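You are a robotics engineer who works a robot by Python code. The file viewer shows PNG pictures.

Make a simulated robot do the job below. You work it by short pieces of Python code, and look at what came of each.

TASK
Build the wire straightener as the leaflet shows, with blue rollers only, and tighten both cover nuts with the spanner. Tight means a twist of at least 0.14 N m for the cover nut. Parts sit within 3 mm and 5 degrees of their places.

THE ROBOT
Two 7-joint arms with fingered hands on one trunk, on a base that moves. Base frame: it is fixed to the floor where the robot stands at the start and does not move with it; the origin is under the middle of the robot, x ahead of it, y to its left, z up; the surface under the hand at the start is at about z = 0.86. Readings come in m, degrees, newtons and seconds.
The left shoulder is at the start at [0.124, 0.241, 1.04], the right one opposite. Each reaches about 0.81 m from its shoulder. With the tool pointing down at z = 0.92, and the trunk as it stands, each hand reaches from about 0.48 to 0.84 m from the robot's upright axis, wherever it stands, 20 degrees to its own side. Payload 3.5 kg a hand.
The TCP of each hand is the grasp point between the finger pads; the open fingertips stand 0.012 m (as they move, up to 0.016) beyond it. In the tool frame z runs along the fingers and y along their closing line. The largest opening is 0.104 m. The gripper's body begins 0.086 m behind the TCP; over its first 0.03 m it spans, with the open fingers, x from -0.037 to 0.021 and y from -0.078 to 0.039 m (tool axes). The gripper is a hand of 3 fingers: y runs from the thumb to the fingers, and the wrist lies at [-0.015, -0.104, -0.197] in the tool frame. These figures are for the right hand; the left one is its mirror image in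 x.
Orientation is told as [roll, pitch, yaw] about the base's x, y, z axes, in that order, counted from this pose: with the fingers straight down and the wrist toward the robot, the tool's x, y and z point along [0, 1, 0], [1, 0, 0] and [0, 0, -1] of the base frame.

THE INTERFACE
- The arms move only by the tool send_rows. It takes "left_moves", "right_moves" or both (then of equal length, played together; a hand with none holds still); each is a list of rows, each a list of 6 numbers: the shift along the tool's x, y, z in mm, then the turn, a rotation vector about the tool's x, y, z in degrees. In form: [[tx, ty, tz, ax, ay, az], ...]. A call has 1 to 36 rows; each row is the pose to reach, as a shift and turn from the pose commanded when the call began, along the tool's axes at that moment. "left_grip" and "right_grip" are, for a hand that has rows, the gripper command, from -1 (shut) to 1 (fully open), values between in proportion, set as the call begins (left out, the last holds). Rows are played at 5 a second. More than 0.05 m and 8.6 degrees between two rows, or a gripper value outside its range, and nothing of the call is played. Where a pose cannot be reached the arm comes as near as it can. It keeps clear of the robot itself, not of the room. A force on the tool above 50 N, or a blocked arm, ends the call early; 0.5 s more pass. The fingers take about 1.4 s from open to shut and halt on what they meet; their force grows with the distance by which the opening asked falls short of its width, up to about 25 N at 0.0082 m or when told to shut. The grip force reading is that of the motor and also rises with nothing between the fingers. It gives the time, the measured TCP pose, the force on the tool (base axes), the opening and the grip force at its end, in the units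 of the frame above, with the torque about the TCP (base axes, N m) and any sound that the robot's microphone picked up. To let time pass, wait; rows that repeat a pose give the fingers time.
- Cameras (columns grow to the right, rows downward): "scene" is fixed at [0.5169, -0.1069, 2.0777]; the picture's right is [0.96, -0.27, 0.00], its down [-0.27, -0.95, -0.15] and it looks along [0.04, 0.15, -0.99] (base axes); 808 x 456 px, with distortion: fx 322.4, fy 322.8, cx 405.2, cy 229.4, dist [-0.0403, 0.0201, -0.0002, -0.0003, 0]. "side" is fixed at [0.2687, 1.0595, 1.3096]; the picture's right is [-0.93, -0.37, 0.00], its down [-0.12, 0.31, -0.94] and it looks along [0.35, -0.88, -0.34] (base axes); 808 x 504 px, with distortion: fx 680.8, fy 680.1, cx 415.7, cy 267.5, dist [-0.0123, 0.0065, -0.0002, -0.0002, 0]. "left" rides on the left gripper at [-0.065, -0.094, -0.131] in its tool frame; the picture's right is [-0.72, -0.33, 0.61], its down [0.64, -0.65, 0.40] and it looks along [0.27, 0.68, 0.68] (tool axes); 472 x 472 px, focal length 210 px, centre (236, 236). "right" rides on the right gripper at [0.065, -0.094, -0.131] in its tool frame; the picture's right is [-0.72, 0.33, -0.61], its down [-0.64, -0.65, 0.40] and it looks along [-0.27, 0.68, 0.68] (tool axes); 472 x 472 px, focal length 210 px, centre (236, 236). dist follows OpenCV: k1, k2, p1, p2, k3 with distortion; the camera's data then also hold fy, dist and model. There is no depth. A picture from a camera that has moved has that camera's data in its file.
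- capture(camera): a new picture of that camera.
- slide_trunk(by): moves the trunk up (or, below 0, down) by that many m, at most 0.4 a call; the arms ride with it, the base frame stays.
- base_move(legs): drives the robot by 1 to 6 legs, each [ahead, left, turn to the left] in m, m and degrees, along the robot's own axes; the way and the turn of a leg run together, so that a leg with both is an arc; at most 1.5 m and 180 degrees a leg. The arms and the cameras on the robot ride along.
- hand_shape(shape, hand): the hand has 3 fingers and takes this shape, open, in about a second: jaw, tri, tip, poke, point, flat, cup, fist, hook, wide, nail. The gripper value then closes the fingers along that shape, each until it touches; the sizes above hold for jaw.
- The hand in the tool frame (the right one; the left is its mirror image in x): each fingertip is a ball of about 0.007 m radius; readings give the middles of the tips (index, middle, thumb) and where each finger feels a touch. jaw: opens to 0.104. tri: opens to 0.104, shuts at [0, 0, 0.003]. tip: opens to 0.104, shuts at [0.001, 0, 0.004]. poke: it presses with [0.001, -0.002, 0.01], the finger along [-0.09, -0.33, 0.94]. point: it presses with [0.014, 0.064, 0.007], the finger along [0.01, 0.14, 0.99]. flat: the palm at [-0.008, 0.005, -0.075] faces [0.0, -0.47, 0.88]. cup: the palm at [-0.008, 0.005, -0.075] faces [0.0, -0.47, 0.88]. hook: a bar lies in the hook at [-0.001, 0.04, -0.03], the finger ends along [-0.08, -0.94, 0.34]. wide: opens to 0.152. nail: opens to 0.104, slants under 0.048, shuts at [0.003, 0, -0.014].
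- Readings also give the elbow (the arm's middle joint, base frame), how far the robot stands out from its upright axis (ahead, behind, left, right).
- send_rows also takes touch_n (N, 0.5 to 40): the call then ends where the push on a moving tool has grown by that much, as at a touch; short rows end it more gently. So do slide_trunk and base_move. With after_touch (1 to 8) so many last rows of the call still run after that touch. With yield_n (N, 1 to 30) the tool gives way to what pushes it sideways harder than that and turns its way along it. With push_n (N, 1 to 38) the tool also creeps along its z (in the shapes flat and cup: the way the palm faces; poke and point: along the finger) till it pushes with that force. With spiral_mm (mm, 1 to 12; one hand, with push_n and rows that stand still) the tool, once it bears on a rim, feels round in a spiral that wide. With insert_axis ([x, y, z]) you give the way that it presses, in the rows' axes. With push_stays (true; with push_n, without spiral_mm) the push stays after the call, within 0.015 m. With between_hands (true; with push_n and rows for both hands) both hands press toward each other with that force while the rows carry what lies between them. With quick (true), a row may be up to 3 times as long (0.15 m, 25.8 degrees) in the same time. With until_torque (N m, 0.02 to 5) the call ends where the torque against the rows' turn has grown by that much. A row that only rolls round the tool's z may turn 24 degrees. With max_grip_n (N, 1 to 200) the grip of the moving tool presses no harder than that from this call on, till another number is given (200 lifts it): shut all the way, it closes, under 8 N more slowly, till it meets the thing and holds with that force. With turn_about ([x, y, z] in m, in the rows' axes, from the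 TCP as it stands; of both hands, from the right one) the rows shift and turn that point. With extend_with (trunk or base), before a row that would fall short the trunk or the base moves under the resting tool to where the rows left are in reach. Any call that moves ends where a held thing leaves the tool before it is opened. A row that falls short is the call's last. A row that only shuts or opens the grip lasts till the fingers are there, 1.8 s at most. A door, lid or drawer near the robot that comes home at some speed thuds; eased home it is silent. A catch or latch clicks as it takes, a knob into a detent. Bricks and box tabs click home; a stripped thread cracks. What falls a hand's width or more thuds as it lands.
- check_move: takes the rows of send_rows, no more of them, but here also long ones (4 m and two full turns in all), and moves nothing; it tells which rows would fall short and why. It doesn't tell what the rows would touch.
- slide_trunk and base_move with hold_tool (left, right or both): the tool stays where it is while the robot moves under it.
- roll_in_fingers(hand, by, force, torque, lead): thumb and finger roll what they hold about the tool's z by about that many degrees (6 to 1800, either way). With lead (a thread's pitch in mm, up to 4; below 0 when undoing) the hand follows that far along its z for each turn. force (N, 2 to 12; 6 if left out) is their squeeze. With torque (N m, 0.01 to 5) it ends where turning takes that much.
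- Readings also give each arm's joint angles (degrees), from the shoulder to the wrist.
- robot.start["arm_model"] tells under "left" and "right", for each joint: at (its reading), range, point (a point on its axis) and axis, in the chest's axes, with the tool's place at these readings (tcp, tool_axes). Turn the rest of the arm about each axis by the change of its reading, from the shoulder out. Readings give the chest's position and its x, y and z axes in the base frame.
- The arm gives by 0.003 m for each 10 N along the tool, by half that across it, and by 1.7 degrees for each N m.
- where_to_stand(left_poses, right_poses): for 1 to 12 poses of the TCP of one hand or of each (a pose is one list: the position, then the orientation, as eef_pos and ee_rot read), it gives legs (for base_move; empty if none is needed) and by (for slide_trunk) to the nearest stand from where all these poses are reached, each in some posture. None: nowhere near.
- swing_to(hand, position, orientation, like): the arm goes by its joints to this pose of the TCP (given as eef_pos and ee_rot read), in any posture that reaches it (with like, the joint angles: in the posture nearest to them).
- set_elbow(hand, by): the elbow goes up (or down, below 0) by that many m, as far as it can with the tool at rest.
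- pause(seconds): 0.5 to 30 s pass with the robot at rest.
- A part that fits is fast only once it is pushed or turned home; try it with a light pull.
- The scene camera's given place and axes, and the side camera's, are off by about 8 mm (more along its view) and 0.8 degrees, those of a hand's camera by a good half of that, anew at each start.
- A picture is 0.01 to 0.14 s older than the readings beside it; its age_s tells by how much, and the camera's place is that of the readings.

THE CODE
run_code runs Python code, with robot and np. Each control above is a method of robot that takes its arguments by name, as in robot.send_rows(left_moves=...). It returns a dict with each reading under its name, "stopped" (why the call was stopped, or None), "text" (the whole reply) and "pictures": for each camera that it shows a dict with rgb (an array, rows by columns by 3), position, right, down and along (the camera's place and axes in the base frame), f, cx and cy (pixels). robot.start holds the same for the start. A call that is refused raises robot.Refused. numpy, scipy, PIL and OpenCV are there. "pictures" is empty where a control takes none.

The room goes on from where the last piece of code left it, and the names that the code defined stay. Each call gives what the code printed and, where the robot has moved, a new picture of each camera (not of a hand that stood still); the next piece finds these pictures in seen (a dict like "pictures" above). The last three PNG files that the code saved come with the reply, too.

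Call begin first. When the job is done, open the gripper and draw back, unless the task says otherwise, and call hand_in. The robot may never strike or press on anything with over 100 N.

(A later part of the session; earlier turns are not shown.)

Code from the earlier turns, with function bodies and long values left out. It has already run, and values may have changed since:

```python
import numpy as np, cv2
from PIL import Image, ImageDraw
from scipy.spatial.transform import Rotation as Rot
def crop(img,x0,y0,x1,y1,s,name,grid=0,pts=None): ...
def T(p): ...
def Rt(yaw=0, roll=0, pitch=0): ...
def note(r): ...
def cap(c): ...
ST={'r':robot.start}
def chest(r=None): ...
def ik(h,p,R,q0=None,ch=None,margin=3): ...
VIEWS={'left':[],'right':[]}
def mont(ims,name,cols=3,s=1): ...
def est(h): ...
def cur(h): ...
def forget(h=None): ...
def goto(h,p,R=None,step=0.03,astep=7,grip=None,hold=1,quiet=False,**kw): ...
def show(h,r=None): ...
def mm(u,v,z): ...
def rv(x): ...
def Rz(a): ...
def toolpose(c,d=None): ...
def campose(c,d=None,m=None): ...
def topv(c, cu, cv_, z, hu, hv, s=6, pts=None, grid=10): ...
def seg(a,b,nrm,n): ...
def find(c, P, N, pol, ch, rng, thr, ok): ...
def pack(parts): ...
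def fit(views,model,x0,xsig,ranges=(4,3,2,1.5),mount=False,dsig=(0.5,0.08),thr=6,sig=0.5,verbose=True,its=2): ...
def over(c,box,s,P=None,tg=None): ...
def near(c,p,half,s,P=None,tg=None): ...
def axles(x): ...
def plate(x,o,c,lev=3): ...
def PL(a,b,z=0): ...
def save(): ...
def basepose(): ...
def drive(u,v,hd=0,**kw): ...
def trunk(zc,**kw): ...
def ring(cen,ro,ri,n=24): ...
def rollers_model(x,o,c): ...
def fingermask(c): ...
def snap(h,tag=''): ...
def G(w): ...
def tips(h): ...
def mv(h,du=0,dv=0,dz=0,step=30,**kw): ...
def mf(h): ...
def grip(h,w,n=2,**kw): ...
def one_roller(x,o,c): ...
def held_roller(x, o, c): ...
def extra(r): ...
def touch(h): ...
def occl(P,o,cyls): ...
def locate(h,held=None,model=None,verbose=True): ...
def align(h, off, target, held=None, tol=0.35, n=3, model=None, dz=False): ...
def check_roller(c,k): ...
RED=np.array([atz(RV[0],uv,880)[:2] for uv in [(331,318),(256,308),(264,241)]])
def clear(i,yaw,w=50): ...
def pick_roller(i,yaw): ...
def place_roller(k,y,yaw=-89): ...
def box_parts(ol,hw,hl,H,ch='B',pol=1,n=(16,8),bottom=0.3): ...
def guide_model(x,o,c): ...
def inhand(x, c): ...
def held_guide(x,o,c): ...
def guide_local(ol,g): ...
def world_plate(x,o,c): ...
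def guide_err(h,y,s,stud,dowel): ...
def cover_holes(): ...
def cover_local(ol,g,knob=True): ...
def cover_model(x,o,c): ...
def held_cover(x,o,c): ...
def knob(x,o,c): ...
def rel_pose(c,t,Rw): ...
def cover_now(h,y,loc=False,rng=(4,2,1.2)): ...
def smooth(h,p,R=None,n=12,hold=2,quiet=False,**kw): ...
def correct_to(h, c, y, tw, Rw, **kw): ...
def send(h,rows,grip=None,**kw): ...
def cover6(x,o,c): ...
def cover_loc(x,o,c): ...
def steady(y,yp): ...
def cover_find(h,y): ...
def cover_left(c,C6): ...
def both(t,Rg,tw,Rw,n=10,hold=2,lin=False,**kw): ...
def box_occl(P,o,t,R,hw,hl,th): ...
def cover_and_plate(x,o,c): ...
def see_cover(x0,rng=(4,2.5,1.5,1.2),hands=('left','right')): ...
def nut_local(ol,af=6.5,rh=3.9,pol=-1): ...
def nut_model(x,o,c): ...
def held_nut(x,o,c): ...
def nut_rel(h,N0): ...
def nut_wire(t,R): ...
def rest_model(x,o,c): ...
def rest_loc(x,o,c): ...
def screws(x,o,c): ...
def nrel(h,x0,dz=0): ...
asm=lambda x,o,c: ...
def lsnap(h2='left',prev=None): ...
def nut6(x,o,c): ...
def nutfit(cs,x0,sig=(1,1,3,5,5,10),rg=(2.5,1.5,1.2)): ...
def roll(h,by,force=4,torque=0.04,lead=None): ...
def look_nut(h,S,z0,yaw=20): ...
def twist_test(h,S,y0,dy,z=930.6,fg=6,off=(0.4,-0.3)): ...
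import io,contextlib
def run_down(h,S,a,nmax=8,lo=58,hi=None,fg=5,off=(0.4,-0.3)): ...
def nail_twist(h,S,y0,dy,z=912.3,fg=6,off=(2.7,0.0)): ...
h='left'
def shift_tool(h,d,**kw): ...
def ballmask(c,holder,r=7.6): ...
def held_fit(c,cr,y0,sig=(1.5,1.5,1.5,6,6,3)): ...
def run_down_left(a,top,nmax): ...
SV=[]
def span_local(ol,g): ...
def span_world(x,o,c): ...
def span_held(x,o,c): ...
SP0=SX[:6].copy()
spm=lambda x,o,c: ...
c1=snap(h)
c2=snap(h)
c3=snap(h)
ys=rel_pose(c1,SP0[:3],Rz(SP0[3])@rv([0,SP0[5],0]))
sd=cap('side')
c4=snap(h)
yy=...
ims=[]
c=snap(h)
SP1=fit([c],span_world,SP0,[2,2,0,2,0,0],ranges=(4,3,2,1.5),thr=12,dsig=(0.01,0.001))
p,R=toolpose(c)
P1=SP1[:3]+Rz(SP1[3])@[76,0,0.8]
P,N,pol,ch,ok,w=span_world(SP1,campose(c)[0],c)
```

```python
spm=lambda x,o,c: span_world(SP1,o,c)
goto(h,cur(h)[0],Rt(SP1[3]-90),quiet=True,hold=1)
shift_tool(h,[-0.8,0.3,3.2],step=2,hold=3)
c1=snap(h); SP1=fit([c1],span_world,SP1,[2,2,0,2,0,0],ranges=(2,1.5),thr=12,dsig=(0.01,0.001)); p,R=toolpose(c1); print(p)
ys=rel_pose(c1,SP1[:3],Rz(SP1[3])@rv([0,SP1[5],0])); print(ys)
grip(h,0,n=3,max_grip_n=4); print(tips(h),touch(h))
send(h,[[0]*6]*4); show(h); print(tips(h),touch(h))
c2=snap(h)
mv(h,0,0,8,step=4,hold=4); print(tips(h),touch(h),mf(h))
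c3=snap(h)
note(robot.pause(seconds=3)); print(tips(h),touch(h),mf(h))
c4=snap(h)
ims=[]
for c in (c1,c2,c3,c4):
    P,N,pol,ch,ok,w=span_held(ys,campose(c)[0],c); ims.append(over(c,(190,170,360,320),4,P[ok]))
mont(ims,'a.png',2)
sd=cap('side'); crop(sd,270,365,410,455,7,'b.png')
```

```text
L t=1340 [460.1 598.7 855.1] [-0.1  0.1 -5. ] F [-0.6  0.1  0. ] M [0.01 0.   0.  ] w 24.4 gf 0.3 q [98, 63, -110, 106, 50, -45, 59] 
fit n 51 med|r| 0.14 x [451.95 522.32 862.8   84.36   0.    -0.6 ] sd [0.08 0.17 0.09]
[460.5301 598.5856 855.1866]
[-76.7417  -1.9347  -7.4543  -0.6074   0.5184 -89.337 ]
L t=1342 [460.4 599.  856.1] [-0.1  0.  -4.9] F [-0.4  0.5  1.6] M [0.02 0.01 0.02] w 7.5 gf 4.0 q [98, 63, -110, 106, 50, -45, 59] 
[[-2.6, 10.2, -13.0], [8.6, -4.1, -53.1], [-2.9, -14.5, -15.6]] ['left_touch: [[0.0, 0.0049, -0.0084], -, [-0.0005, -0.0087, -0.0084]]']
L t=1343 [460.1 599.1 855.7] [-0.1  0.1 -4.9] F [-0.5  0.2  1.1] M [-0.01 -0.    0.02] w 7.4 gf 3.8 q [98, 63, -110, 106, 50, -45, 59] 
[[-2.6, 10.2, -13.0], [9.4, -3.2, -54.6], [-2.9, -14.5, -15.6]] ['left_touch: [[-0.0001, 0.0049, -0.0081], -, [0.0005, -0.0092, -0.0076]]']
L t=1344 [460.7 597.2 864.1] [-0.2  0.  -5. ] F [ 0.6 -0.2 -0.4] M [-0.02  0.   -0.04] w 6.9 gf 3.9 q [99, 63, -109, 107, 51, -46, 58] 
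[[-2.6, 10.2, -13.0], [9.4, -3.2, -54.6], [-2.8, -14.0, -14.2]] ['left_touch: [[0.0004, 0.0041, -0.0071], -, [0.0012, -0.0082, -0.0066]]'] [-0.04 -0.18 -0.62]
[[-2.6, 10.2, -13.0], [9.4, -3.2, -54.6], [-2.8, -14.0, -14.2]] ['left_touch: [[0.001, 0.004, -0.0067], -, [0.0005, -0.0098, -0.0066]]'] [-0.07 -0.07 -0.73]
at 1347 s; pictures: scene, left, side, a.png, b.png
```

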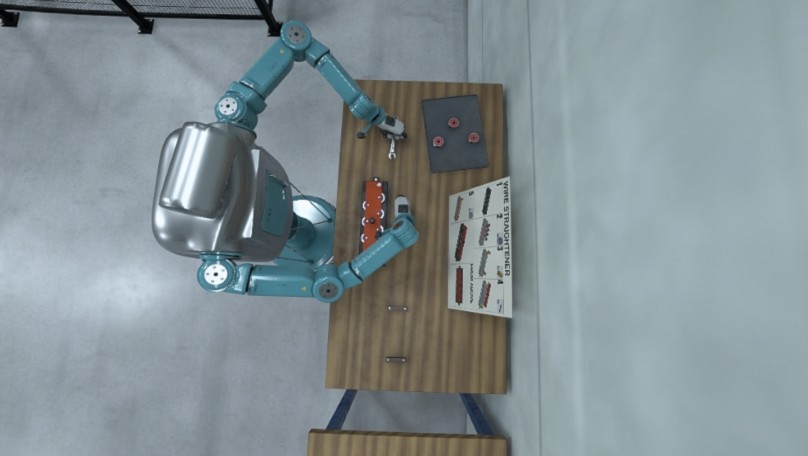

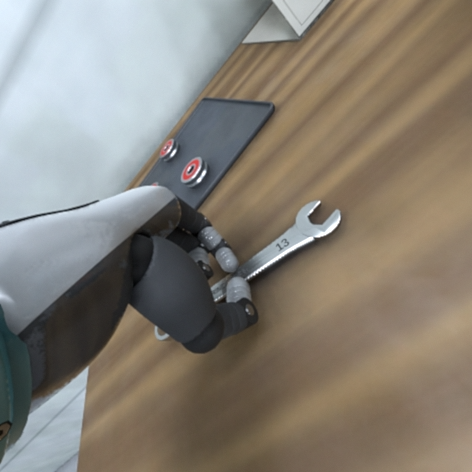

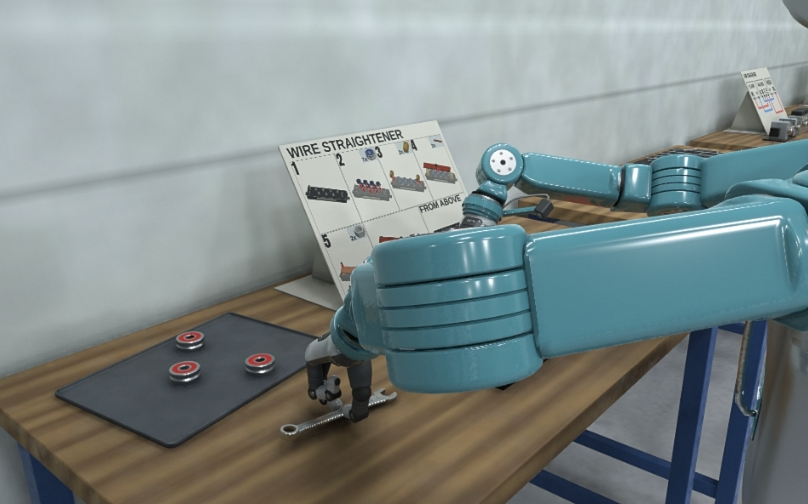

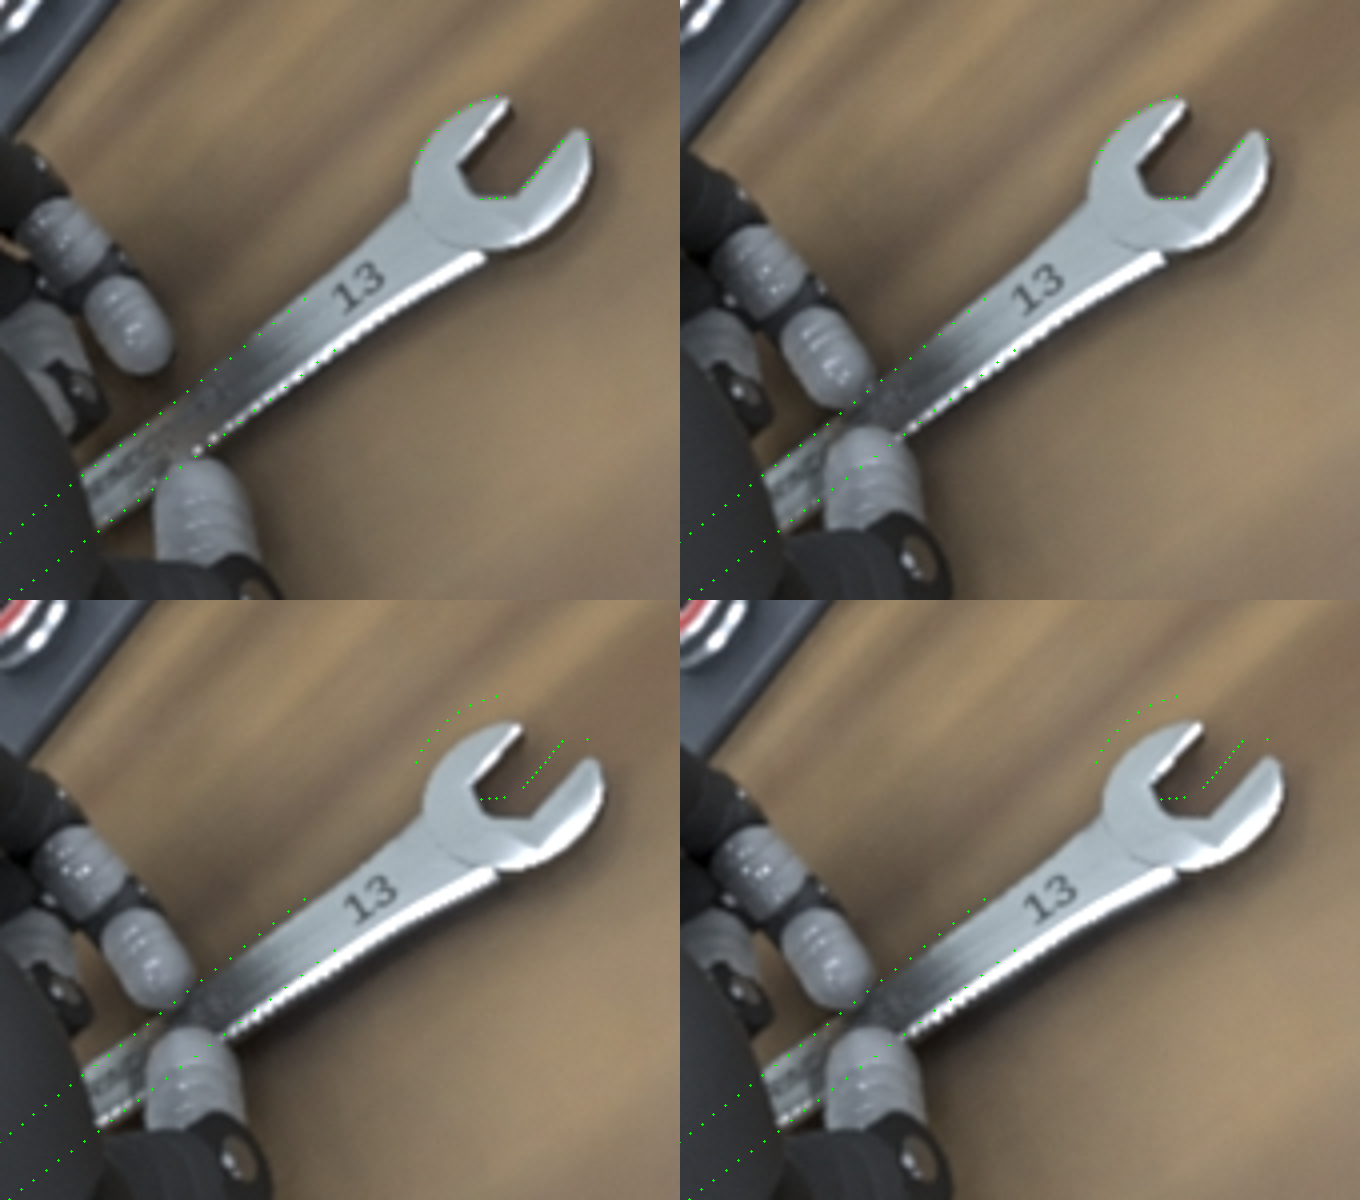

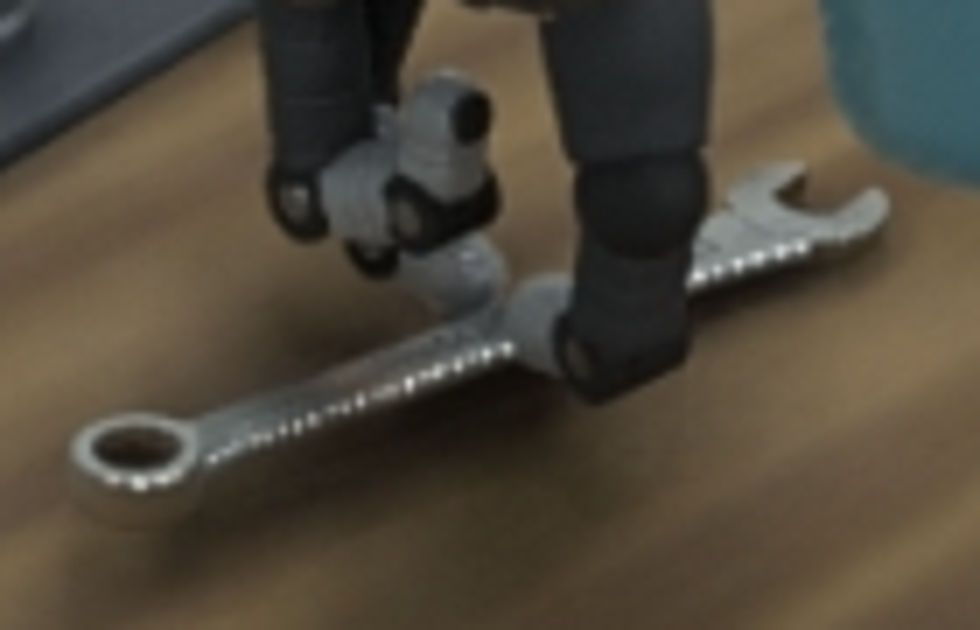

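```python
def repinch(s,fg=4.5,lift=12,z=855.2):
    global SP1,ys
    p=T(est(h)[0])*1000
    mv(h,0,0,857.3-p[2],step=2,hold=2,quiet=True)
    grip(h,24,n=2)
    for k in range(2):
        c=snap(h); SP1=fit([c],span_world,SP1,[2,2,0,2,0,0],ranges=(4,3,2,1.5),thr=12,dsig=(0.01,0.001),verbose=False); p,R=toolpose(c)
        P1=SP1[:3]+Rz(SP1[3])@[s,0,0]; e=R.T@(P1-p)-[0.5,-2,0]; e[2]=p[2]-z; print('  e',np.round(e,2))
        if k==0 or np.abs(e).max()>0.6: shift_tool(h,e,step=2,hold=3,quiet=True)
    c1=snap(h); SP1=fit([c1],span_world,SP1,[2,2,0,2,0,0],ranges=(2,1.5),thr=12,dsig=(0.01,0.001),verbose=False)
    ys=rel_pose(c1,SP1[:3],Rz(SP1[3])@rv([0,SP1[5],0])); print(SP1,ys,toolpose(c1)[0])
    grip(h,0,n=5,max_grip_n=fg); print(tips(h),touch(h))
    mv(h,0,0,lift,step=4,hold=4); print(tips(h),touch(h),mf(h))
    c3=snap(h)
    note(robot.pause(seconds=2)); print(tips(h),touch(h),mf(h))
    c4=snap(h); ims=[]
    for c in (c3,c4):
        P,N,pol,ch,ok,w=span_held(ys,campose(c)[0],c); ims.append(over(c,(140,170,360,360),4,P[ok]))
    mont(ims,'a.png',2)
    crop(cap('side'),270,355,410,455,7,'b.png')
repinch(73.7)
```

```text
L t=1350 [459.6 598.3 856.9] [-0.2  0.  -5. ] F [ 0.1 -0.3  0. ] M [0.01 0.   0.01] w 24.7 gf 0.0 q [98, 63, -109, 107, 50, -45, 59] 
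  e [-3.37  0.59  1.32]
  e [-0.86 -0.79 -0.38]
[452.1612 521.9809 862.7998  84.8376   0.      -0.6003] [-72.9514  -2.0876  -7.0058  -0.6009   0.533  -89.781 ] [460.5222 594.4663 855.6373]
L t=1354 [459.8 594.4 855.7] [-0.2  0.1 -4.9] F [ 0.2 -0.   1.1] M [-0.01  0.02  0.  ] w 7.7 gf 4.7 q [98, 62, -109, 107, 49, -46, 59] 
[[-3.7, 10.3, -12.8], [9.0, -4.0, -55.0], [-2.8, -13.8, -14.9]] ['left_touch: [[-0.0005, 0.0048, -0.0081], -, [-0.0005, -0.0085, -0.0083]]']
L t=1356 [458.4 595.4 867.5] [-0.1  0.  -4.9] F [ 0.1  0.1 -1.9] M [-0.01 -0.01  0.  ] w 6.9 gf 4.4 q [99, 63, -109, 108, 51, -47, 58] 
[[-3.9, 9.4, -14.9], [8.9, -3.4, -56.2], [-3.5, -13.5, -13.8]] ['left_touch: [[0.0001, 0.0038, -0.0083], -, [0.0008, -0.0094, -0.0068]]'] [-0.11  0.01 -0.39]
[[-3.0, 8.5, -12.2], [9.3, -3.8, -55.7], [-3.4, -13.7, -14.1]] ['left_touch: [[-0.0003, 0.0047, -0.0084], -, [0.0014, -0.0092, -0.0076]]'] [-0.01 -0.09 -0.57]
at 1358 s; pictures: scene, left, side, a.png, b.png
```

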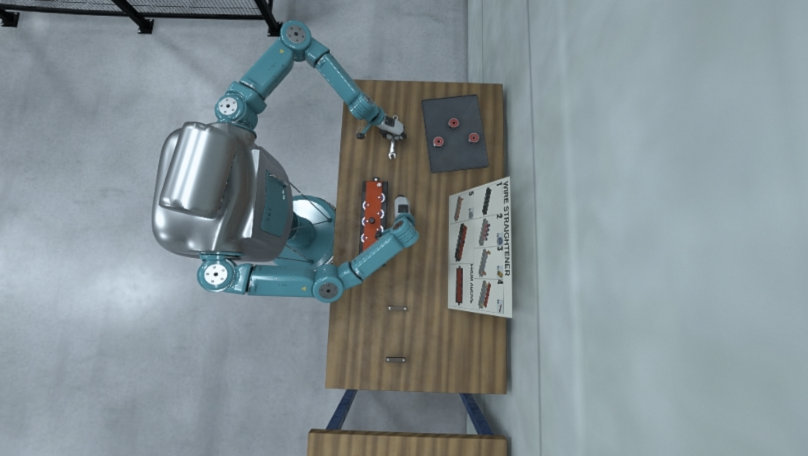

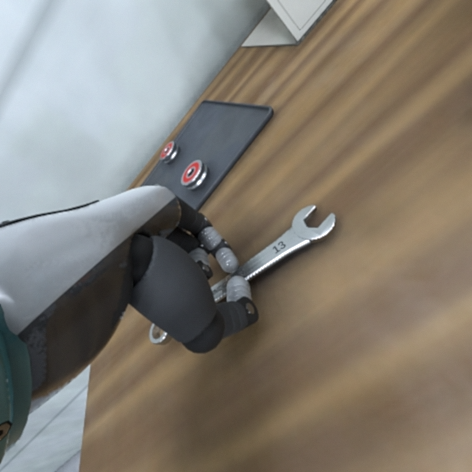

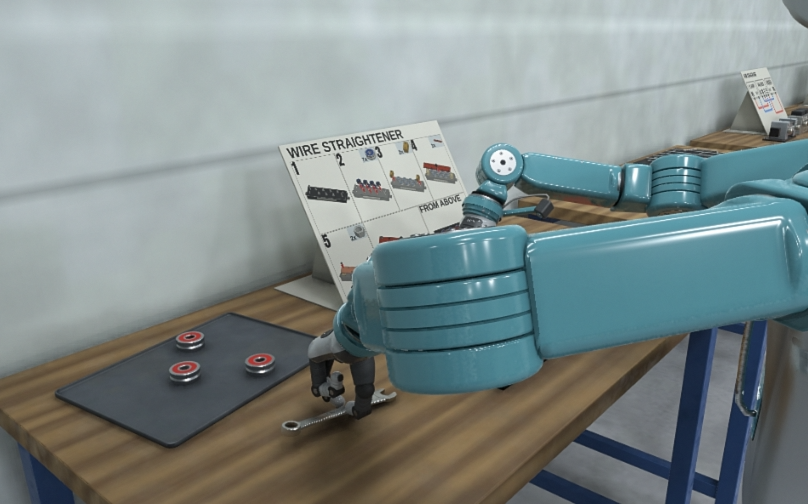

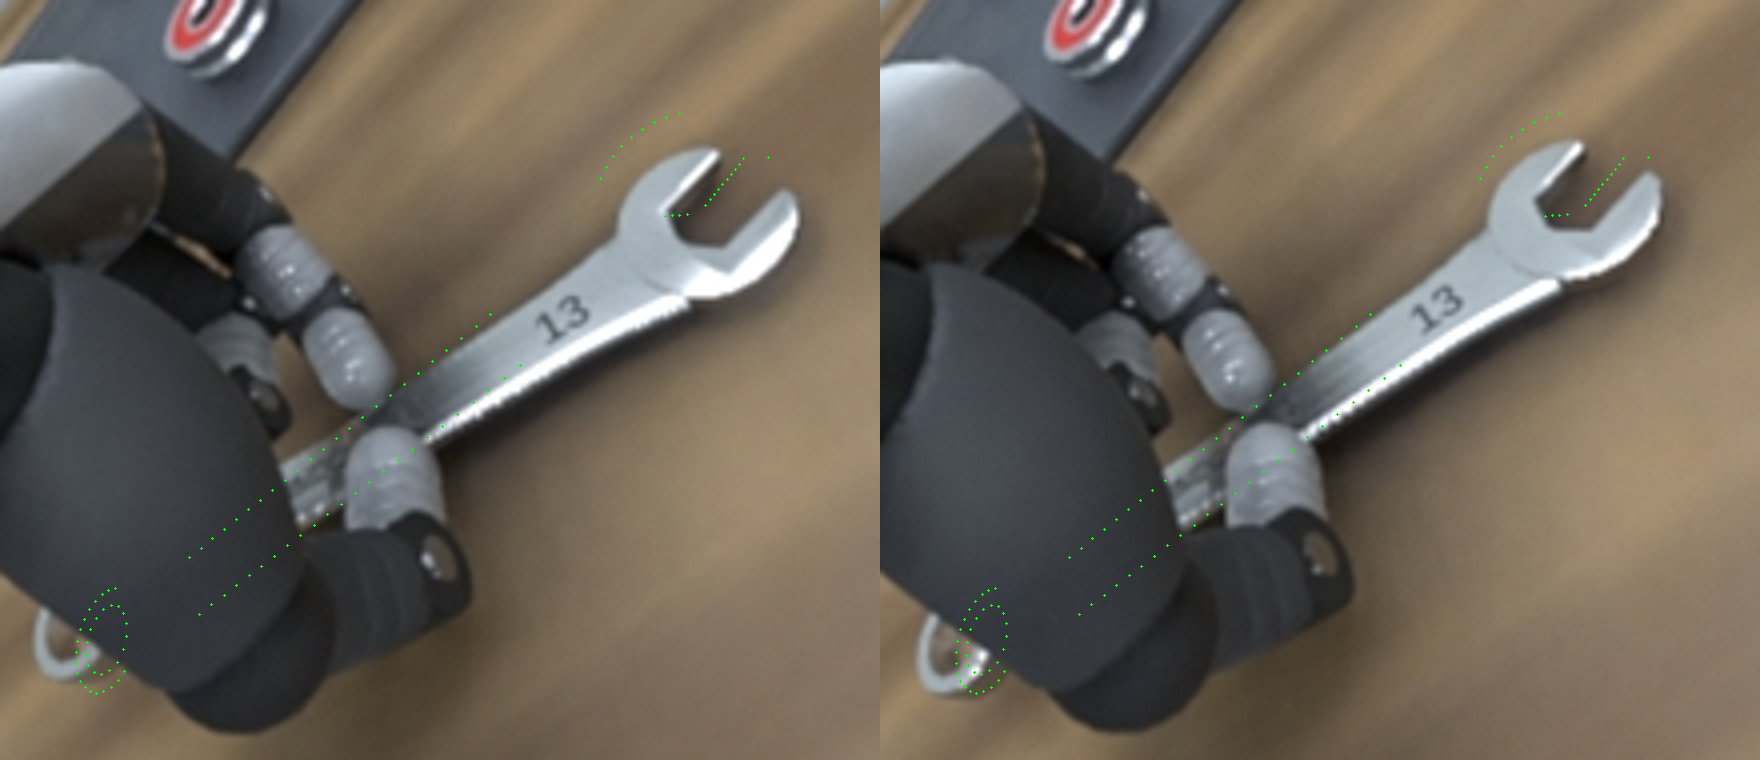

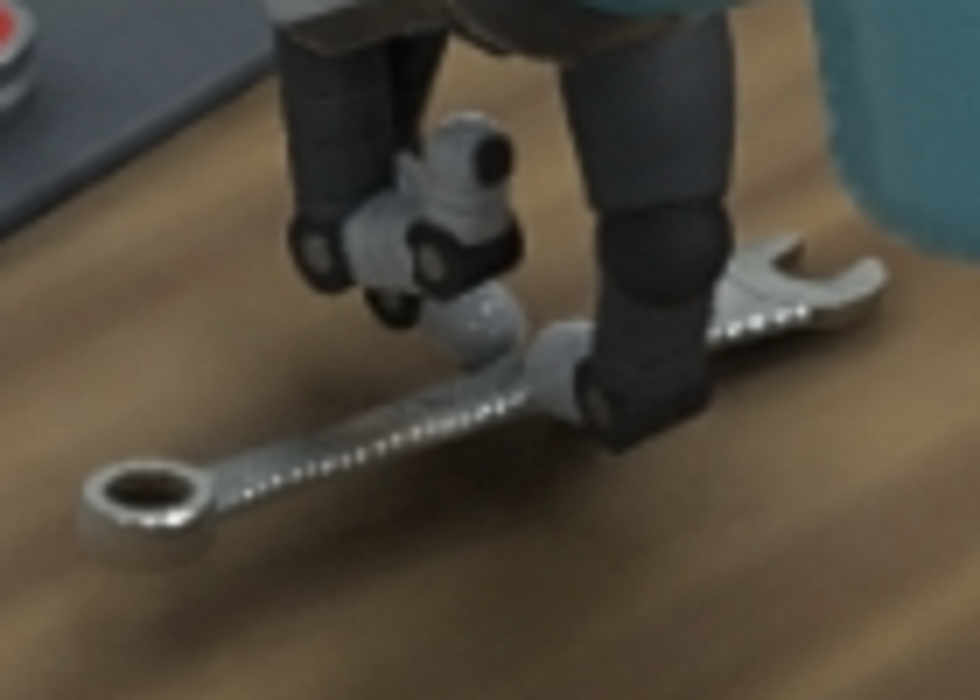

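```python
def span_piv(x,o,c):
    # x: s at the pinch, y, z of the pinch, roll, pitch, yaw in the tool
    Rr=rv([0,0,x[5]])@rv([0,x[4],0])@rv([x[3],0,0])
    yy=np.r_[np.array([0.5,x[1],x[2]])-Rr@[x[0],0,0],Rot.from_matrix(Rr@rv([0,0,-90])).as_rotvec(degrees=True)]
    span_piv.y=yy; return span_held(yy,o,c)
def see_span(c,x0,sig=(1,0.4,0.6,6,6,2),rg=(4,3,2,1.5)):
    x=fit([c],span_piv,x0,list(sig),ranges=rg,thr=12,dsig=(0.01,0.001),verbose=False); P,N,pol,ch,ok,w=span_piv(x,campose(c)[0],c)
    t,R=inhand(span_piv.y,c); print('  piv',np.round(x,1),'n',fit.n,'med %.2f'%fit.med,'jaw',np.round(t,1)); return x,over(c,(140,170,360,360),3,P[ok])
xp=np.array([73.5,-2,-7,0,7,0.]); ims=[]
xp,im=see_span(snap(h),xp); ims.append(im)
for i in range(4):
    mv(h,0,0,5,step=2.5,hold=4,quiet=True); print(np.round(T(est(h)[0])*1000,1),touch(h),mf(h),ST['r']['left_width'])
    best=None; c=snap(h)
    for dp in (0,3.5):
        with contextlib.redirect_stdout(io.StringIO()) as buf: x_,im=see_span(c,xp+[0,0,0,0,dp,0])
        sc=fit.n/(fit.med+.2)
        if best is None or sc>best[0]: best=(sc,x_,im,buf.getvalue())
    xp=best[1]; ims.append(best[2]); print(best[3],end='')
mont(ims,'a.png',3); crop(cap('side'),270,345,410,455,7,'b.png')
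```

```text
piv [73.6 -1.4 -7.4  0.2  8.1 -1.2] n 65 med 0.21 jaw [452.8 522.8 864.5]
[458.1 594.5 872.2] ['left_touch: [[0.001, 0.0052, -0.0075], -, [0.0014, -0.0093, -0.0075]]'] [-0.21  0.27 -0.64] 0.0061
  piv [73.6 -1.2 -7.2 -0.3 11.8 -2.1] n 67 med 0.19 jaw [454.5 523.2 864.8]
[459.  594.3 876.9] ['left_touch: [[-0.0001, 0.004, -0.0065], -, [-0.0002, -0.0103, -0.006]]'] [ 0.11  0.14 -0.75] 0.0046
  piv [73.8 -1.6 -6.5 -4.3 14.3 -1.5] n 68 med 0.17 jaw [453.5 523.4 865. ]
L t=1362 [458.9 594.8 878.3] [-0.2  0.1 -4.9] F [-0.3  0.  -0.1] M [ 0.01 -0.02 -0.04] w 0.0 gf 3.4 q [100, 63, -108, 108, 53, -48, 57] STOP: stopped in row 3 (left hand): the held thing left the tool; the commanded pose is now the measured one
Traceback (most recent call last):
  File "code132", line 12, in <module>
    mv(h,0,0,5,step=2.5,hold=4,quiet=True); print(np.round(T(est(h)[0])*1000,1),touch(h),mf(h),ST['r']['left_width'])
    ~~^^^^^^^^^^^^^^^^^^^^^^^^^^^^^^^^^^^^
  File "code54", line 6, in send
    show(h); raise RuntimeError(r['stopped'])
             ^^^^^^^^^^^^^^^^^^^^^^^^^^^^^^^^
RuntimeError: stopped in row 3 (left hand): the held thing left the tool; the commanded pose is now the measured one
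at 1362 s; pictures: scene, left, side
```

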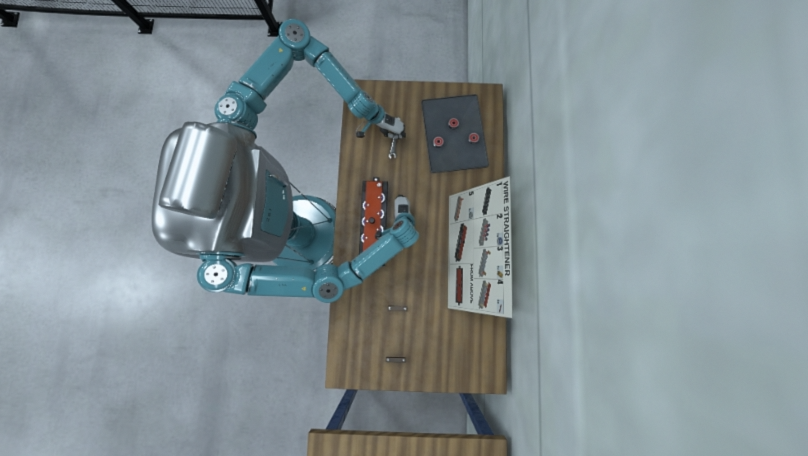

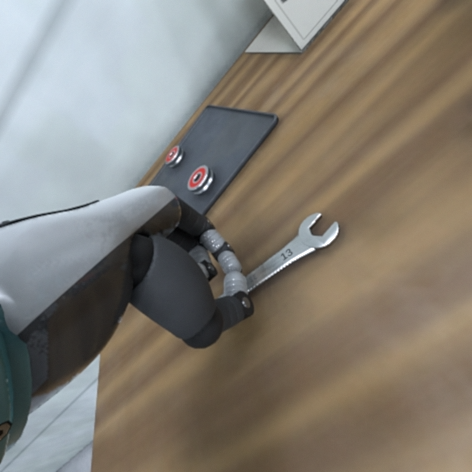

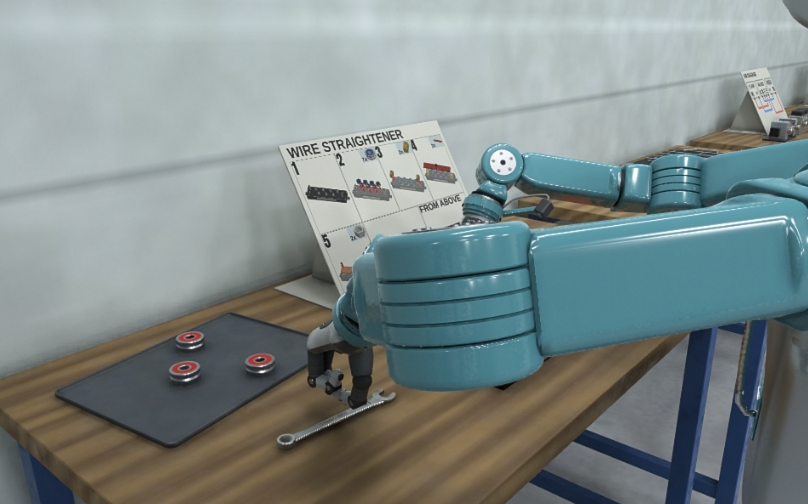

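```python
forget(h); mv(h,0,0,30,step=15,hold=0,quiet=True); grip(h,32,n=2)
goto(h,mm(495,600,915),Rt(-10),step=0.02,hold=3,quiet=True); c1=snap(h)
goto(h,mm(515,610,920),Rt(-45),step=0.02,hold=3); c2=snap(h)
SP1=fit([c1,c2],span_world,np.r_[452.5,528,SP1[2],86,0,-0.6],[4,6,0,3,0,0],ranges=(8,6,4,3,2,1.5),thr=12,dsig=(0.4,0.04))
ims=[]
for c in (c1,c2):
    P,N,pol,ch,ok,w=span_world(SP1,campose(c)[0],c); ims.append(topv(c,460,605,865.3,25,105,s=7,pts=P[ok]))
mont(ims,'a.png',1); print(RED)
Image.fromarray(topv(VIEWS['left'][-1],590,600,876,130,170,s=3,grid=20)).save('b.png')
```

```text
L t=1364 [458.3 594.6 908.3] [-0.2  0.  -5. ] F [-0.3 -0.8  0. ] M [-0.02 -0.01 -0.01] w 32.4 gf 0.1 q [103, 65, -106, 110, 57, -51, 54] 
L t=1367 [516.9 608.1 919. ] [ -0.2  -0.1 -45. ] F [ 0.2 -0.5  0.5] M [-0.    0.01  0.  ] w 32.4 gf 0.0 q [99, 56, -97, 77, 110, -48, -32] 
fit n 82 med|r| 0.28 x [452.71 523.59 862.8   86.54   0.    -0.6 ] sd [0.3  0.32 0.09]
[[632.9099 578.8896]
 [691.7126 655.7345]
 [771.2087 596.8115]]
at 1367 s; pictures: scene, left, side, a.png, b.png
```

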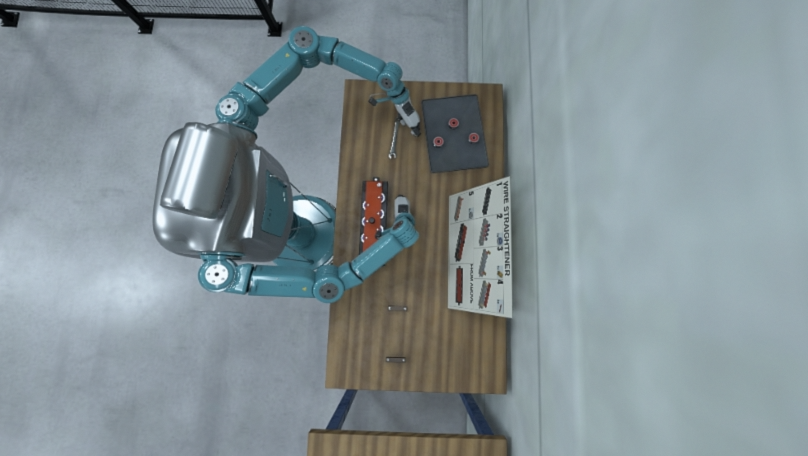

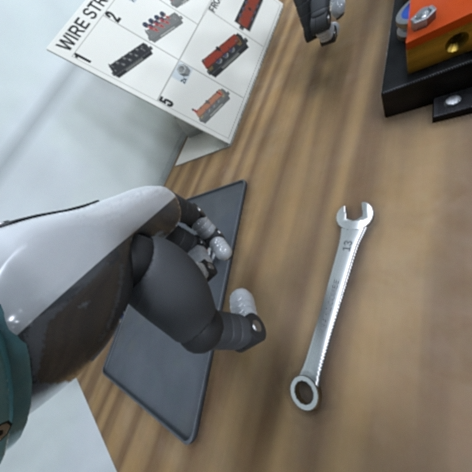

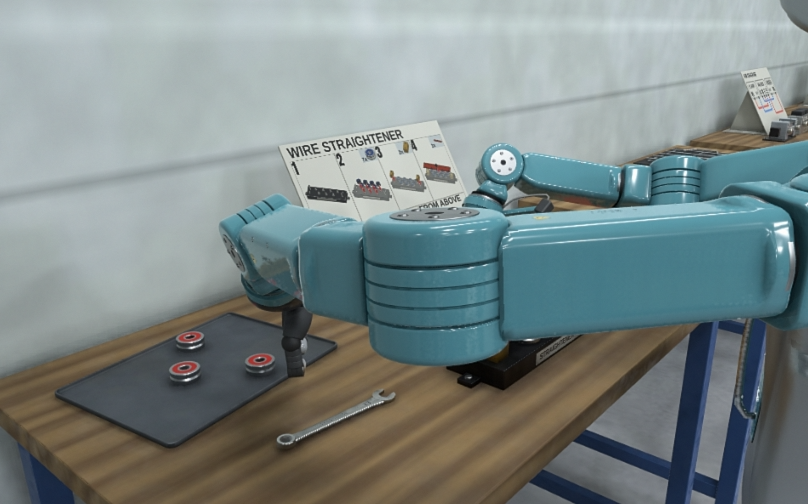

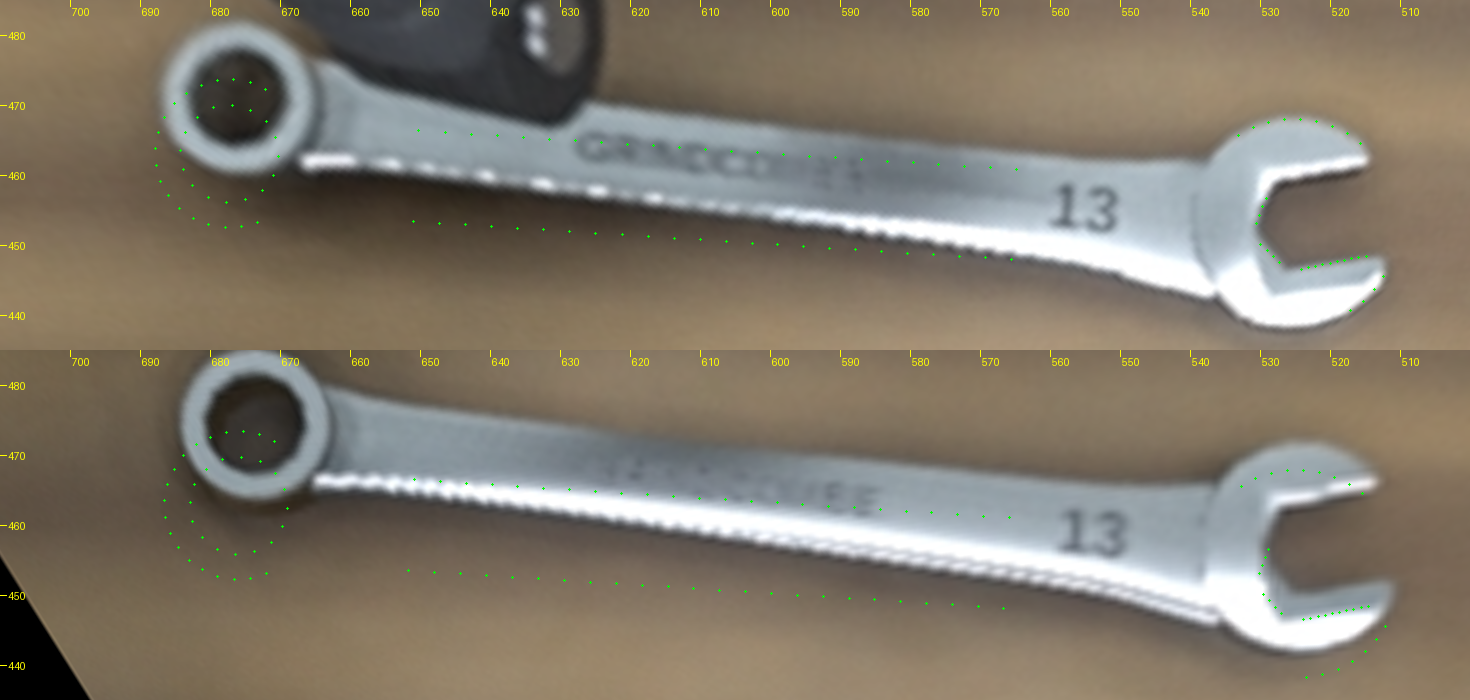

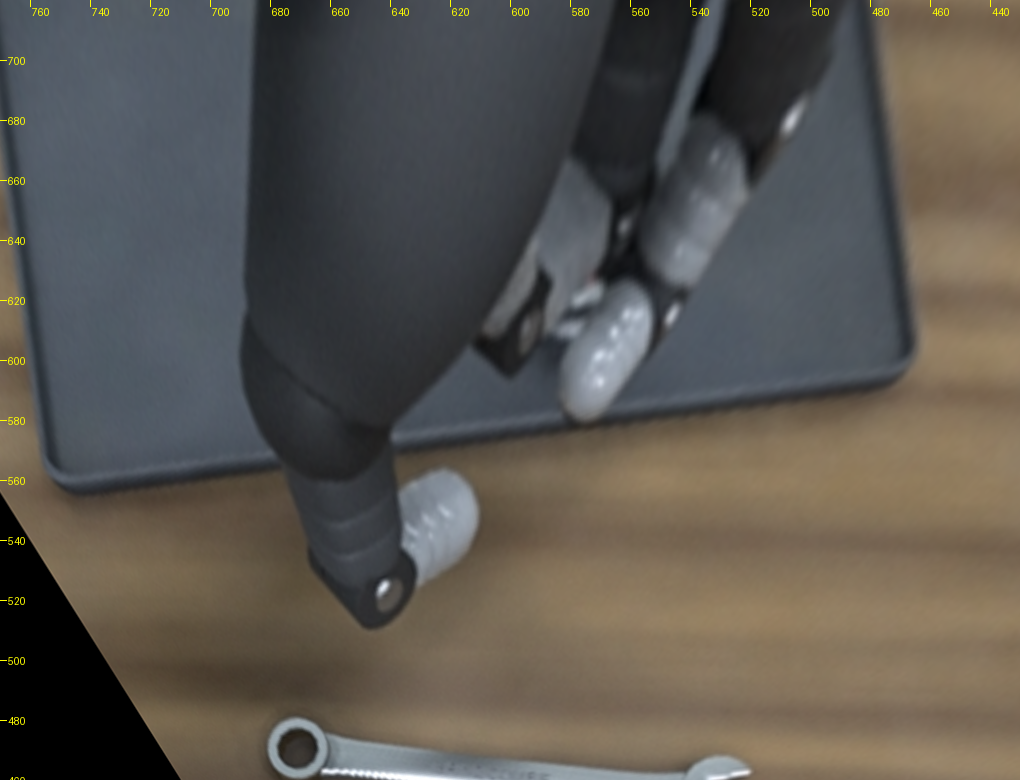

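```python
for c in (c1,c2): c['d']=np.zeros(6)
SP1=fit([c1,c2],span_world,np.r_[453.5,524,SP1[2],83.2,0,-0.6],[3,3,0,2,0,0],ranges=(3,2,1.5),thr=12,dsig=(0.4,0.04)); print([np.round(c['d'],2) for c in (c1,c2)])
ims=[]
for c in (c1,c2):
    P,N,pol,ch,ok,w=span_world(SP1,campose(c)[0],c); ims.append(topv(c,460,605,865.3,25,105,s=7,pts=P[ok]))
mont(ims,'a.png',1)
ca=SV[0]
mont([topv(c,595,500,866,40,50,s=7,grid=10) for c in (SV[0],SV[1],SV[3],c2)],'b.png',2)
c0,A0=chest()
for du,dv in ((0,0),(40,0),(40,80),(60,120)):
    print(du,dv)
    for P_,yw in (((633,579,872),-70),((633,579,872),-55),((565,554,875),-70),((470,675,855),-7),((411+65,388+40,925),-57),((411,388+76,925),3)):
        q,e=ik('left',mm(*P_),Rt(yw),ch=(c0+mm(du,dv,0),A0)); print('  ',P_,yw,np.round(q).astype(int),round(e,1))
```

```text
fit n 195 med|r| 0.16 x [454.75 522.88 862.8   83.59   0.    -0.6 ] sd [0.29 0.3  0.05]
[array([ 0.63, -0.31, -0.03, -0.  , -0.01, -0.01]), array([-0.65,  0.33,  1.08, -0.01,  0.02,  0.01])]
0 0
   (633, 579, 872) -70 [ 90  19 -87  11 125 -66 -86] 36.5
   (633, 579, 872) -55 [ 90  19 -87  11 123 -61 -73] 20.0
   (565, 554, 875) -70 [ 90  30 -88  35 123 -68 -74] 0.0
   (470, 675, 855) -7 [ 88  70 -96  98  64 -41  33] 0.0
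   (476, 428, 925) -57 [ 96  44 -92  93  93 -49  -9] 0.0
   (411, 464, 925) 3 [ 113   46 -113  125   51  -71   93] 0.0
40 0
   (633, 579, 872) -70 [ 89  20 -77  11 116 -74 -86] 12.7
   (633, 579, 872) -55 [ 90  28 -88  28 122 -62 -65] 0.0
   (565, 554, 875) -70 [ 90  43 -91  60 121 -60 -64] 0.0
   (470, 675, 855) -7 [ 87  77 -97 107  59 -41  38] 0.0
   (476, 428, 925) -57 [ 102   48 -100  105   90  -44    0] 0.0
   (411, 464, 925) 3 [ 102   50 -101  134   47  -82   93] 0.0
40 80
   (633, 579, 872) -70 [ 90  13 -82  11 119 -71 -80] 3.7
   (633, 579, 872) -55 [ 91  27 -92  42 117 -54 -51] 0.0
   (565, 554, 875) -70 [ 92  37 -93  66 116 -54 -52] 0.0
   (470, 675, 855) -7 [ 84  69 -93 115  47 -51  55] 0.0
   (476, 428, 925) -57 [ 97  36 -94 102  80 -49  12] 0.0
   (411, 464, 925) 3 [ 112   30 -111  128   53  -81  108] 0.0
60 120
   (633, 579, 872) -70 [ 90  22 -90  39 120 -61 -63] 0.0
   (633, 579, 872) -55 [ 93  29 -96  56 113 -47 -38] 0.0
   (565, 554, 875) -70 [ 93  36 -96  74 112 -49 -42] 0.0
   (470, 675, 855) -7 [ 83  66 -92 121  42 -58  63] 0.0
   (476, 428, 925) -57 [ 98  31 -95 104  74 -49  22] 0.0
   (411, 464, 925) 3 [ 111   22 -109  127   55  -85  114] 0.0
at 1367 s; pictures: a.png, b.png
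```

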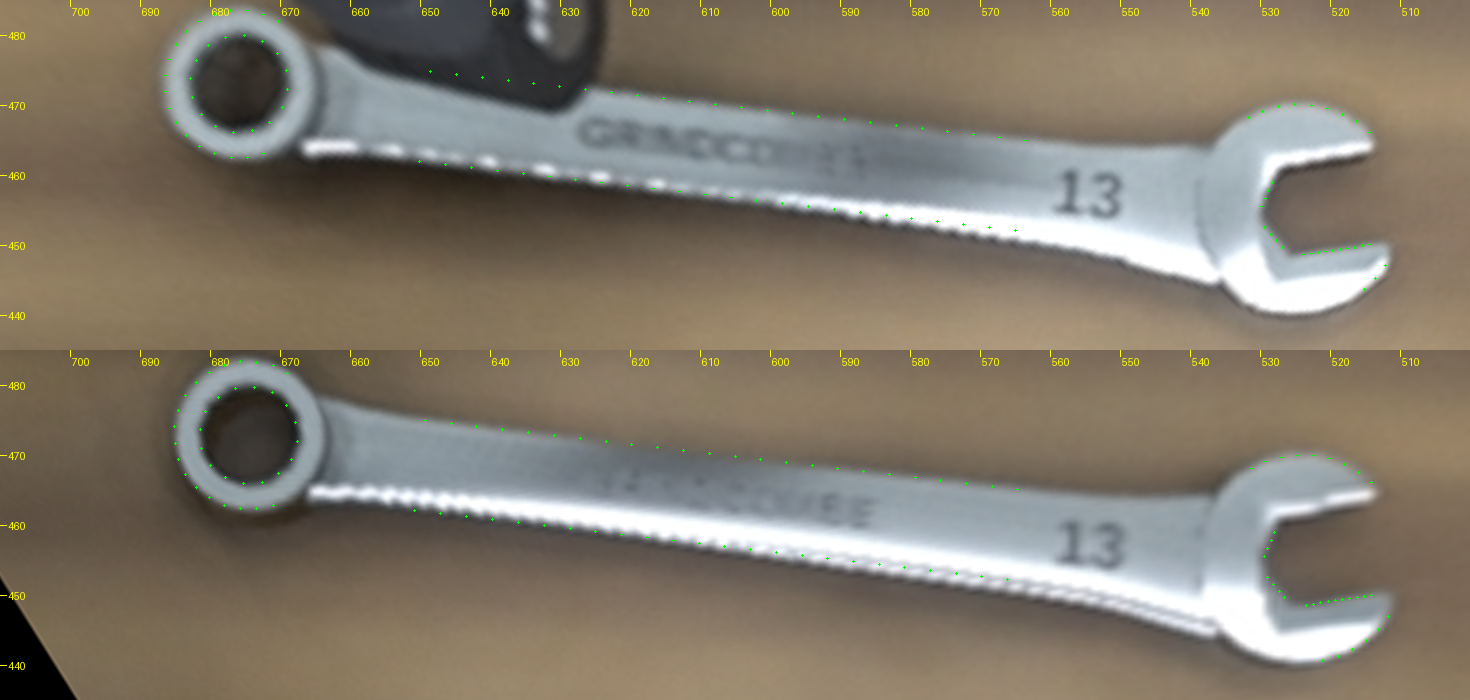

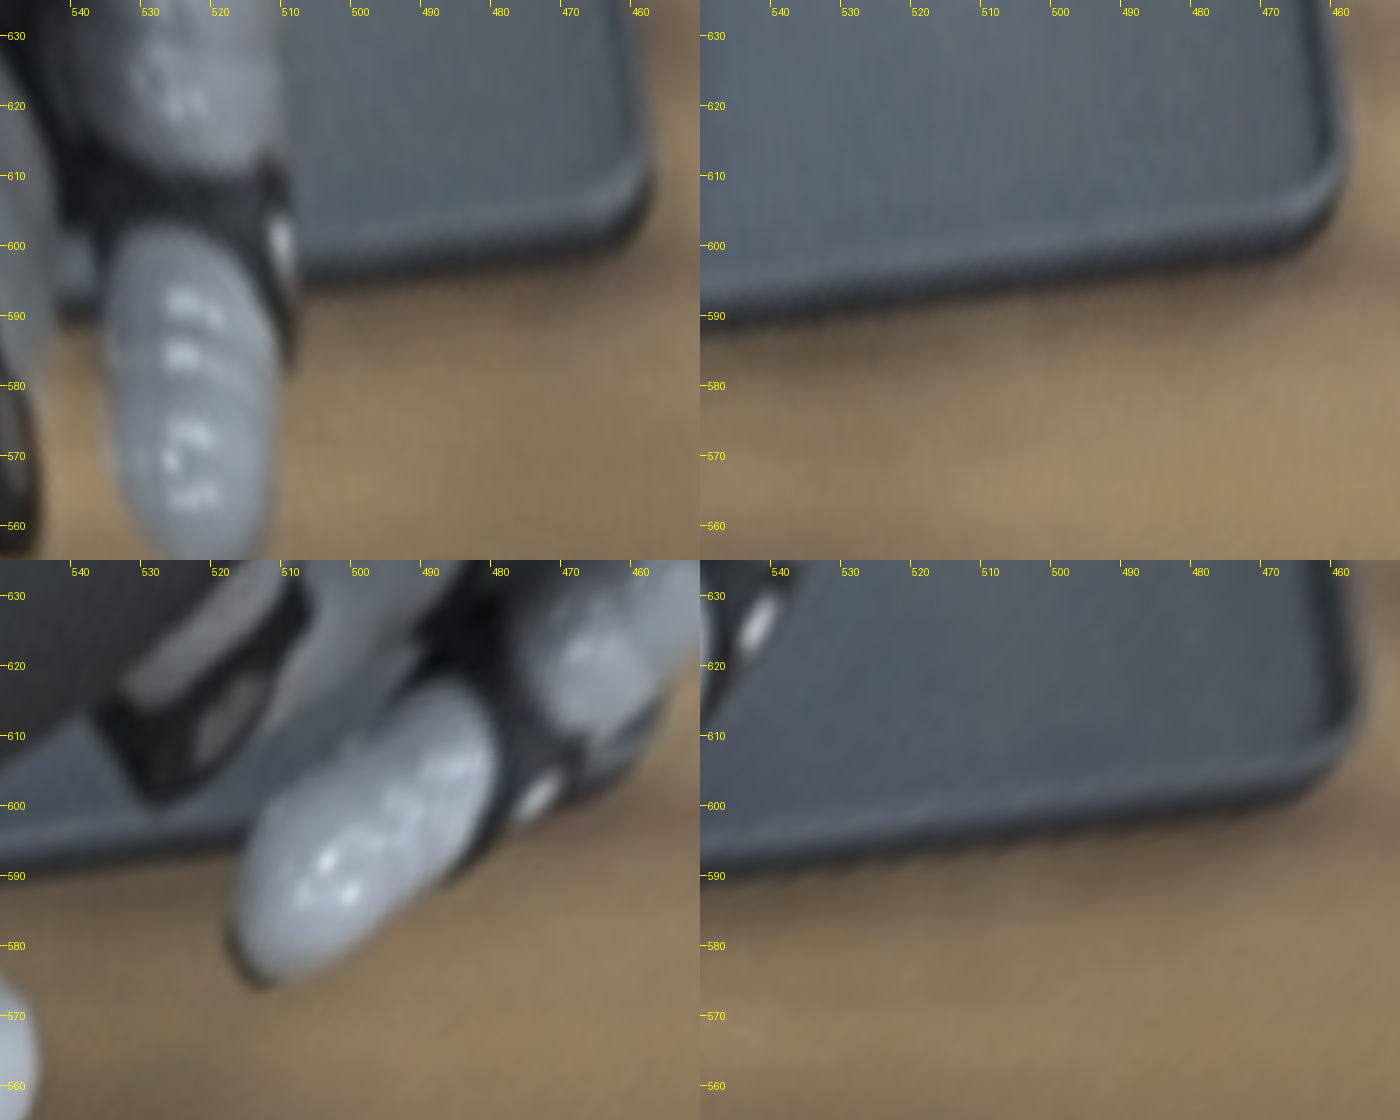

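```python
mv('right',0,0,100,step=25,hold=0)
goto('right',mm(420,200,1010),Rt(60),step=0.03,hold=0)
goto(h,mm(440,540,940),Rt(-30),step=0.03,hold=0)
drive(-0.025,0.42,0); forget()
for P_,yw in (((626,577,875),-75),((626,577,875),-80),((565,562,875),-77),((471.7,673.7,855),-6)):
    q,e=ik('left',mm(*P_),Rt(yw)); print('  ',P_,yw,np.round(q).astype(int),round(e,1))
print(ST['r']['stands out'])
```

```text
R t=1368 [ 495.5  290.5 1000.7] [ 0.3  0.1 90. ] F [ 0.7 -0.7  0. ] M [ 0.04 -0.06  0.02] w 24.4 gf 0.0 q [88, 7, -55, 55, 88, -85, -46] 
R t=1370 [ 422.2  200.2 1010.1] [ 0.1  0.1 59.8] F [0.4 0.1 0.9] M [0.01 0.01 0.02] w 24.4 gf 0.1 q [78, 35, -53, 104, 77, -79, 1] 
L t=1371 [439.5 539.5 937.8] [  0.3  -0.3 -29.8] F [ 0.8 -0.2 -0.4] M [-0.    0.01  0.02] w 32.4 gf 0.0 q [108, 63, -106, 112, 74, -46, 25] 
base [-0.022  0.416 -0.4  ] chest [0.035 0.42  1.166]  
   (626, 577, 875) -75 [ 86  21 -78  40 110 -67 -65] 0.0
   (626, 577, 875) -80 [ 87  17 -77  32 111 -72 -74] 0.0
   (565, 562, 875) -77 [ 92  35 -95  70 117 -53 -53] 0.0
   (471.7, 673.7, 855) -6 [  93   64 -105  122   40  -56   70] 0.0
[0.583, 0.24, 0.569, 0.468]
at 1373 s; pictures: scene, right, left, side
```

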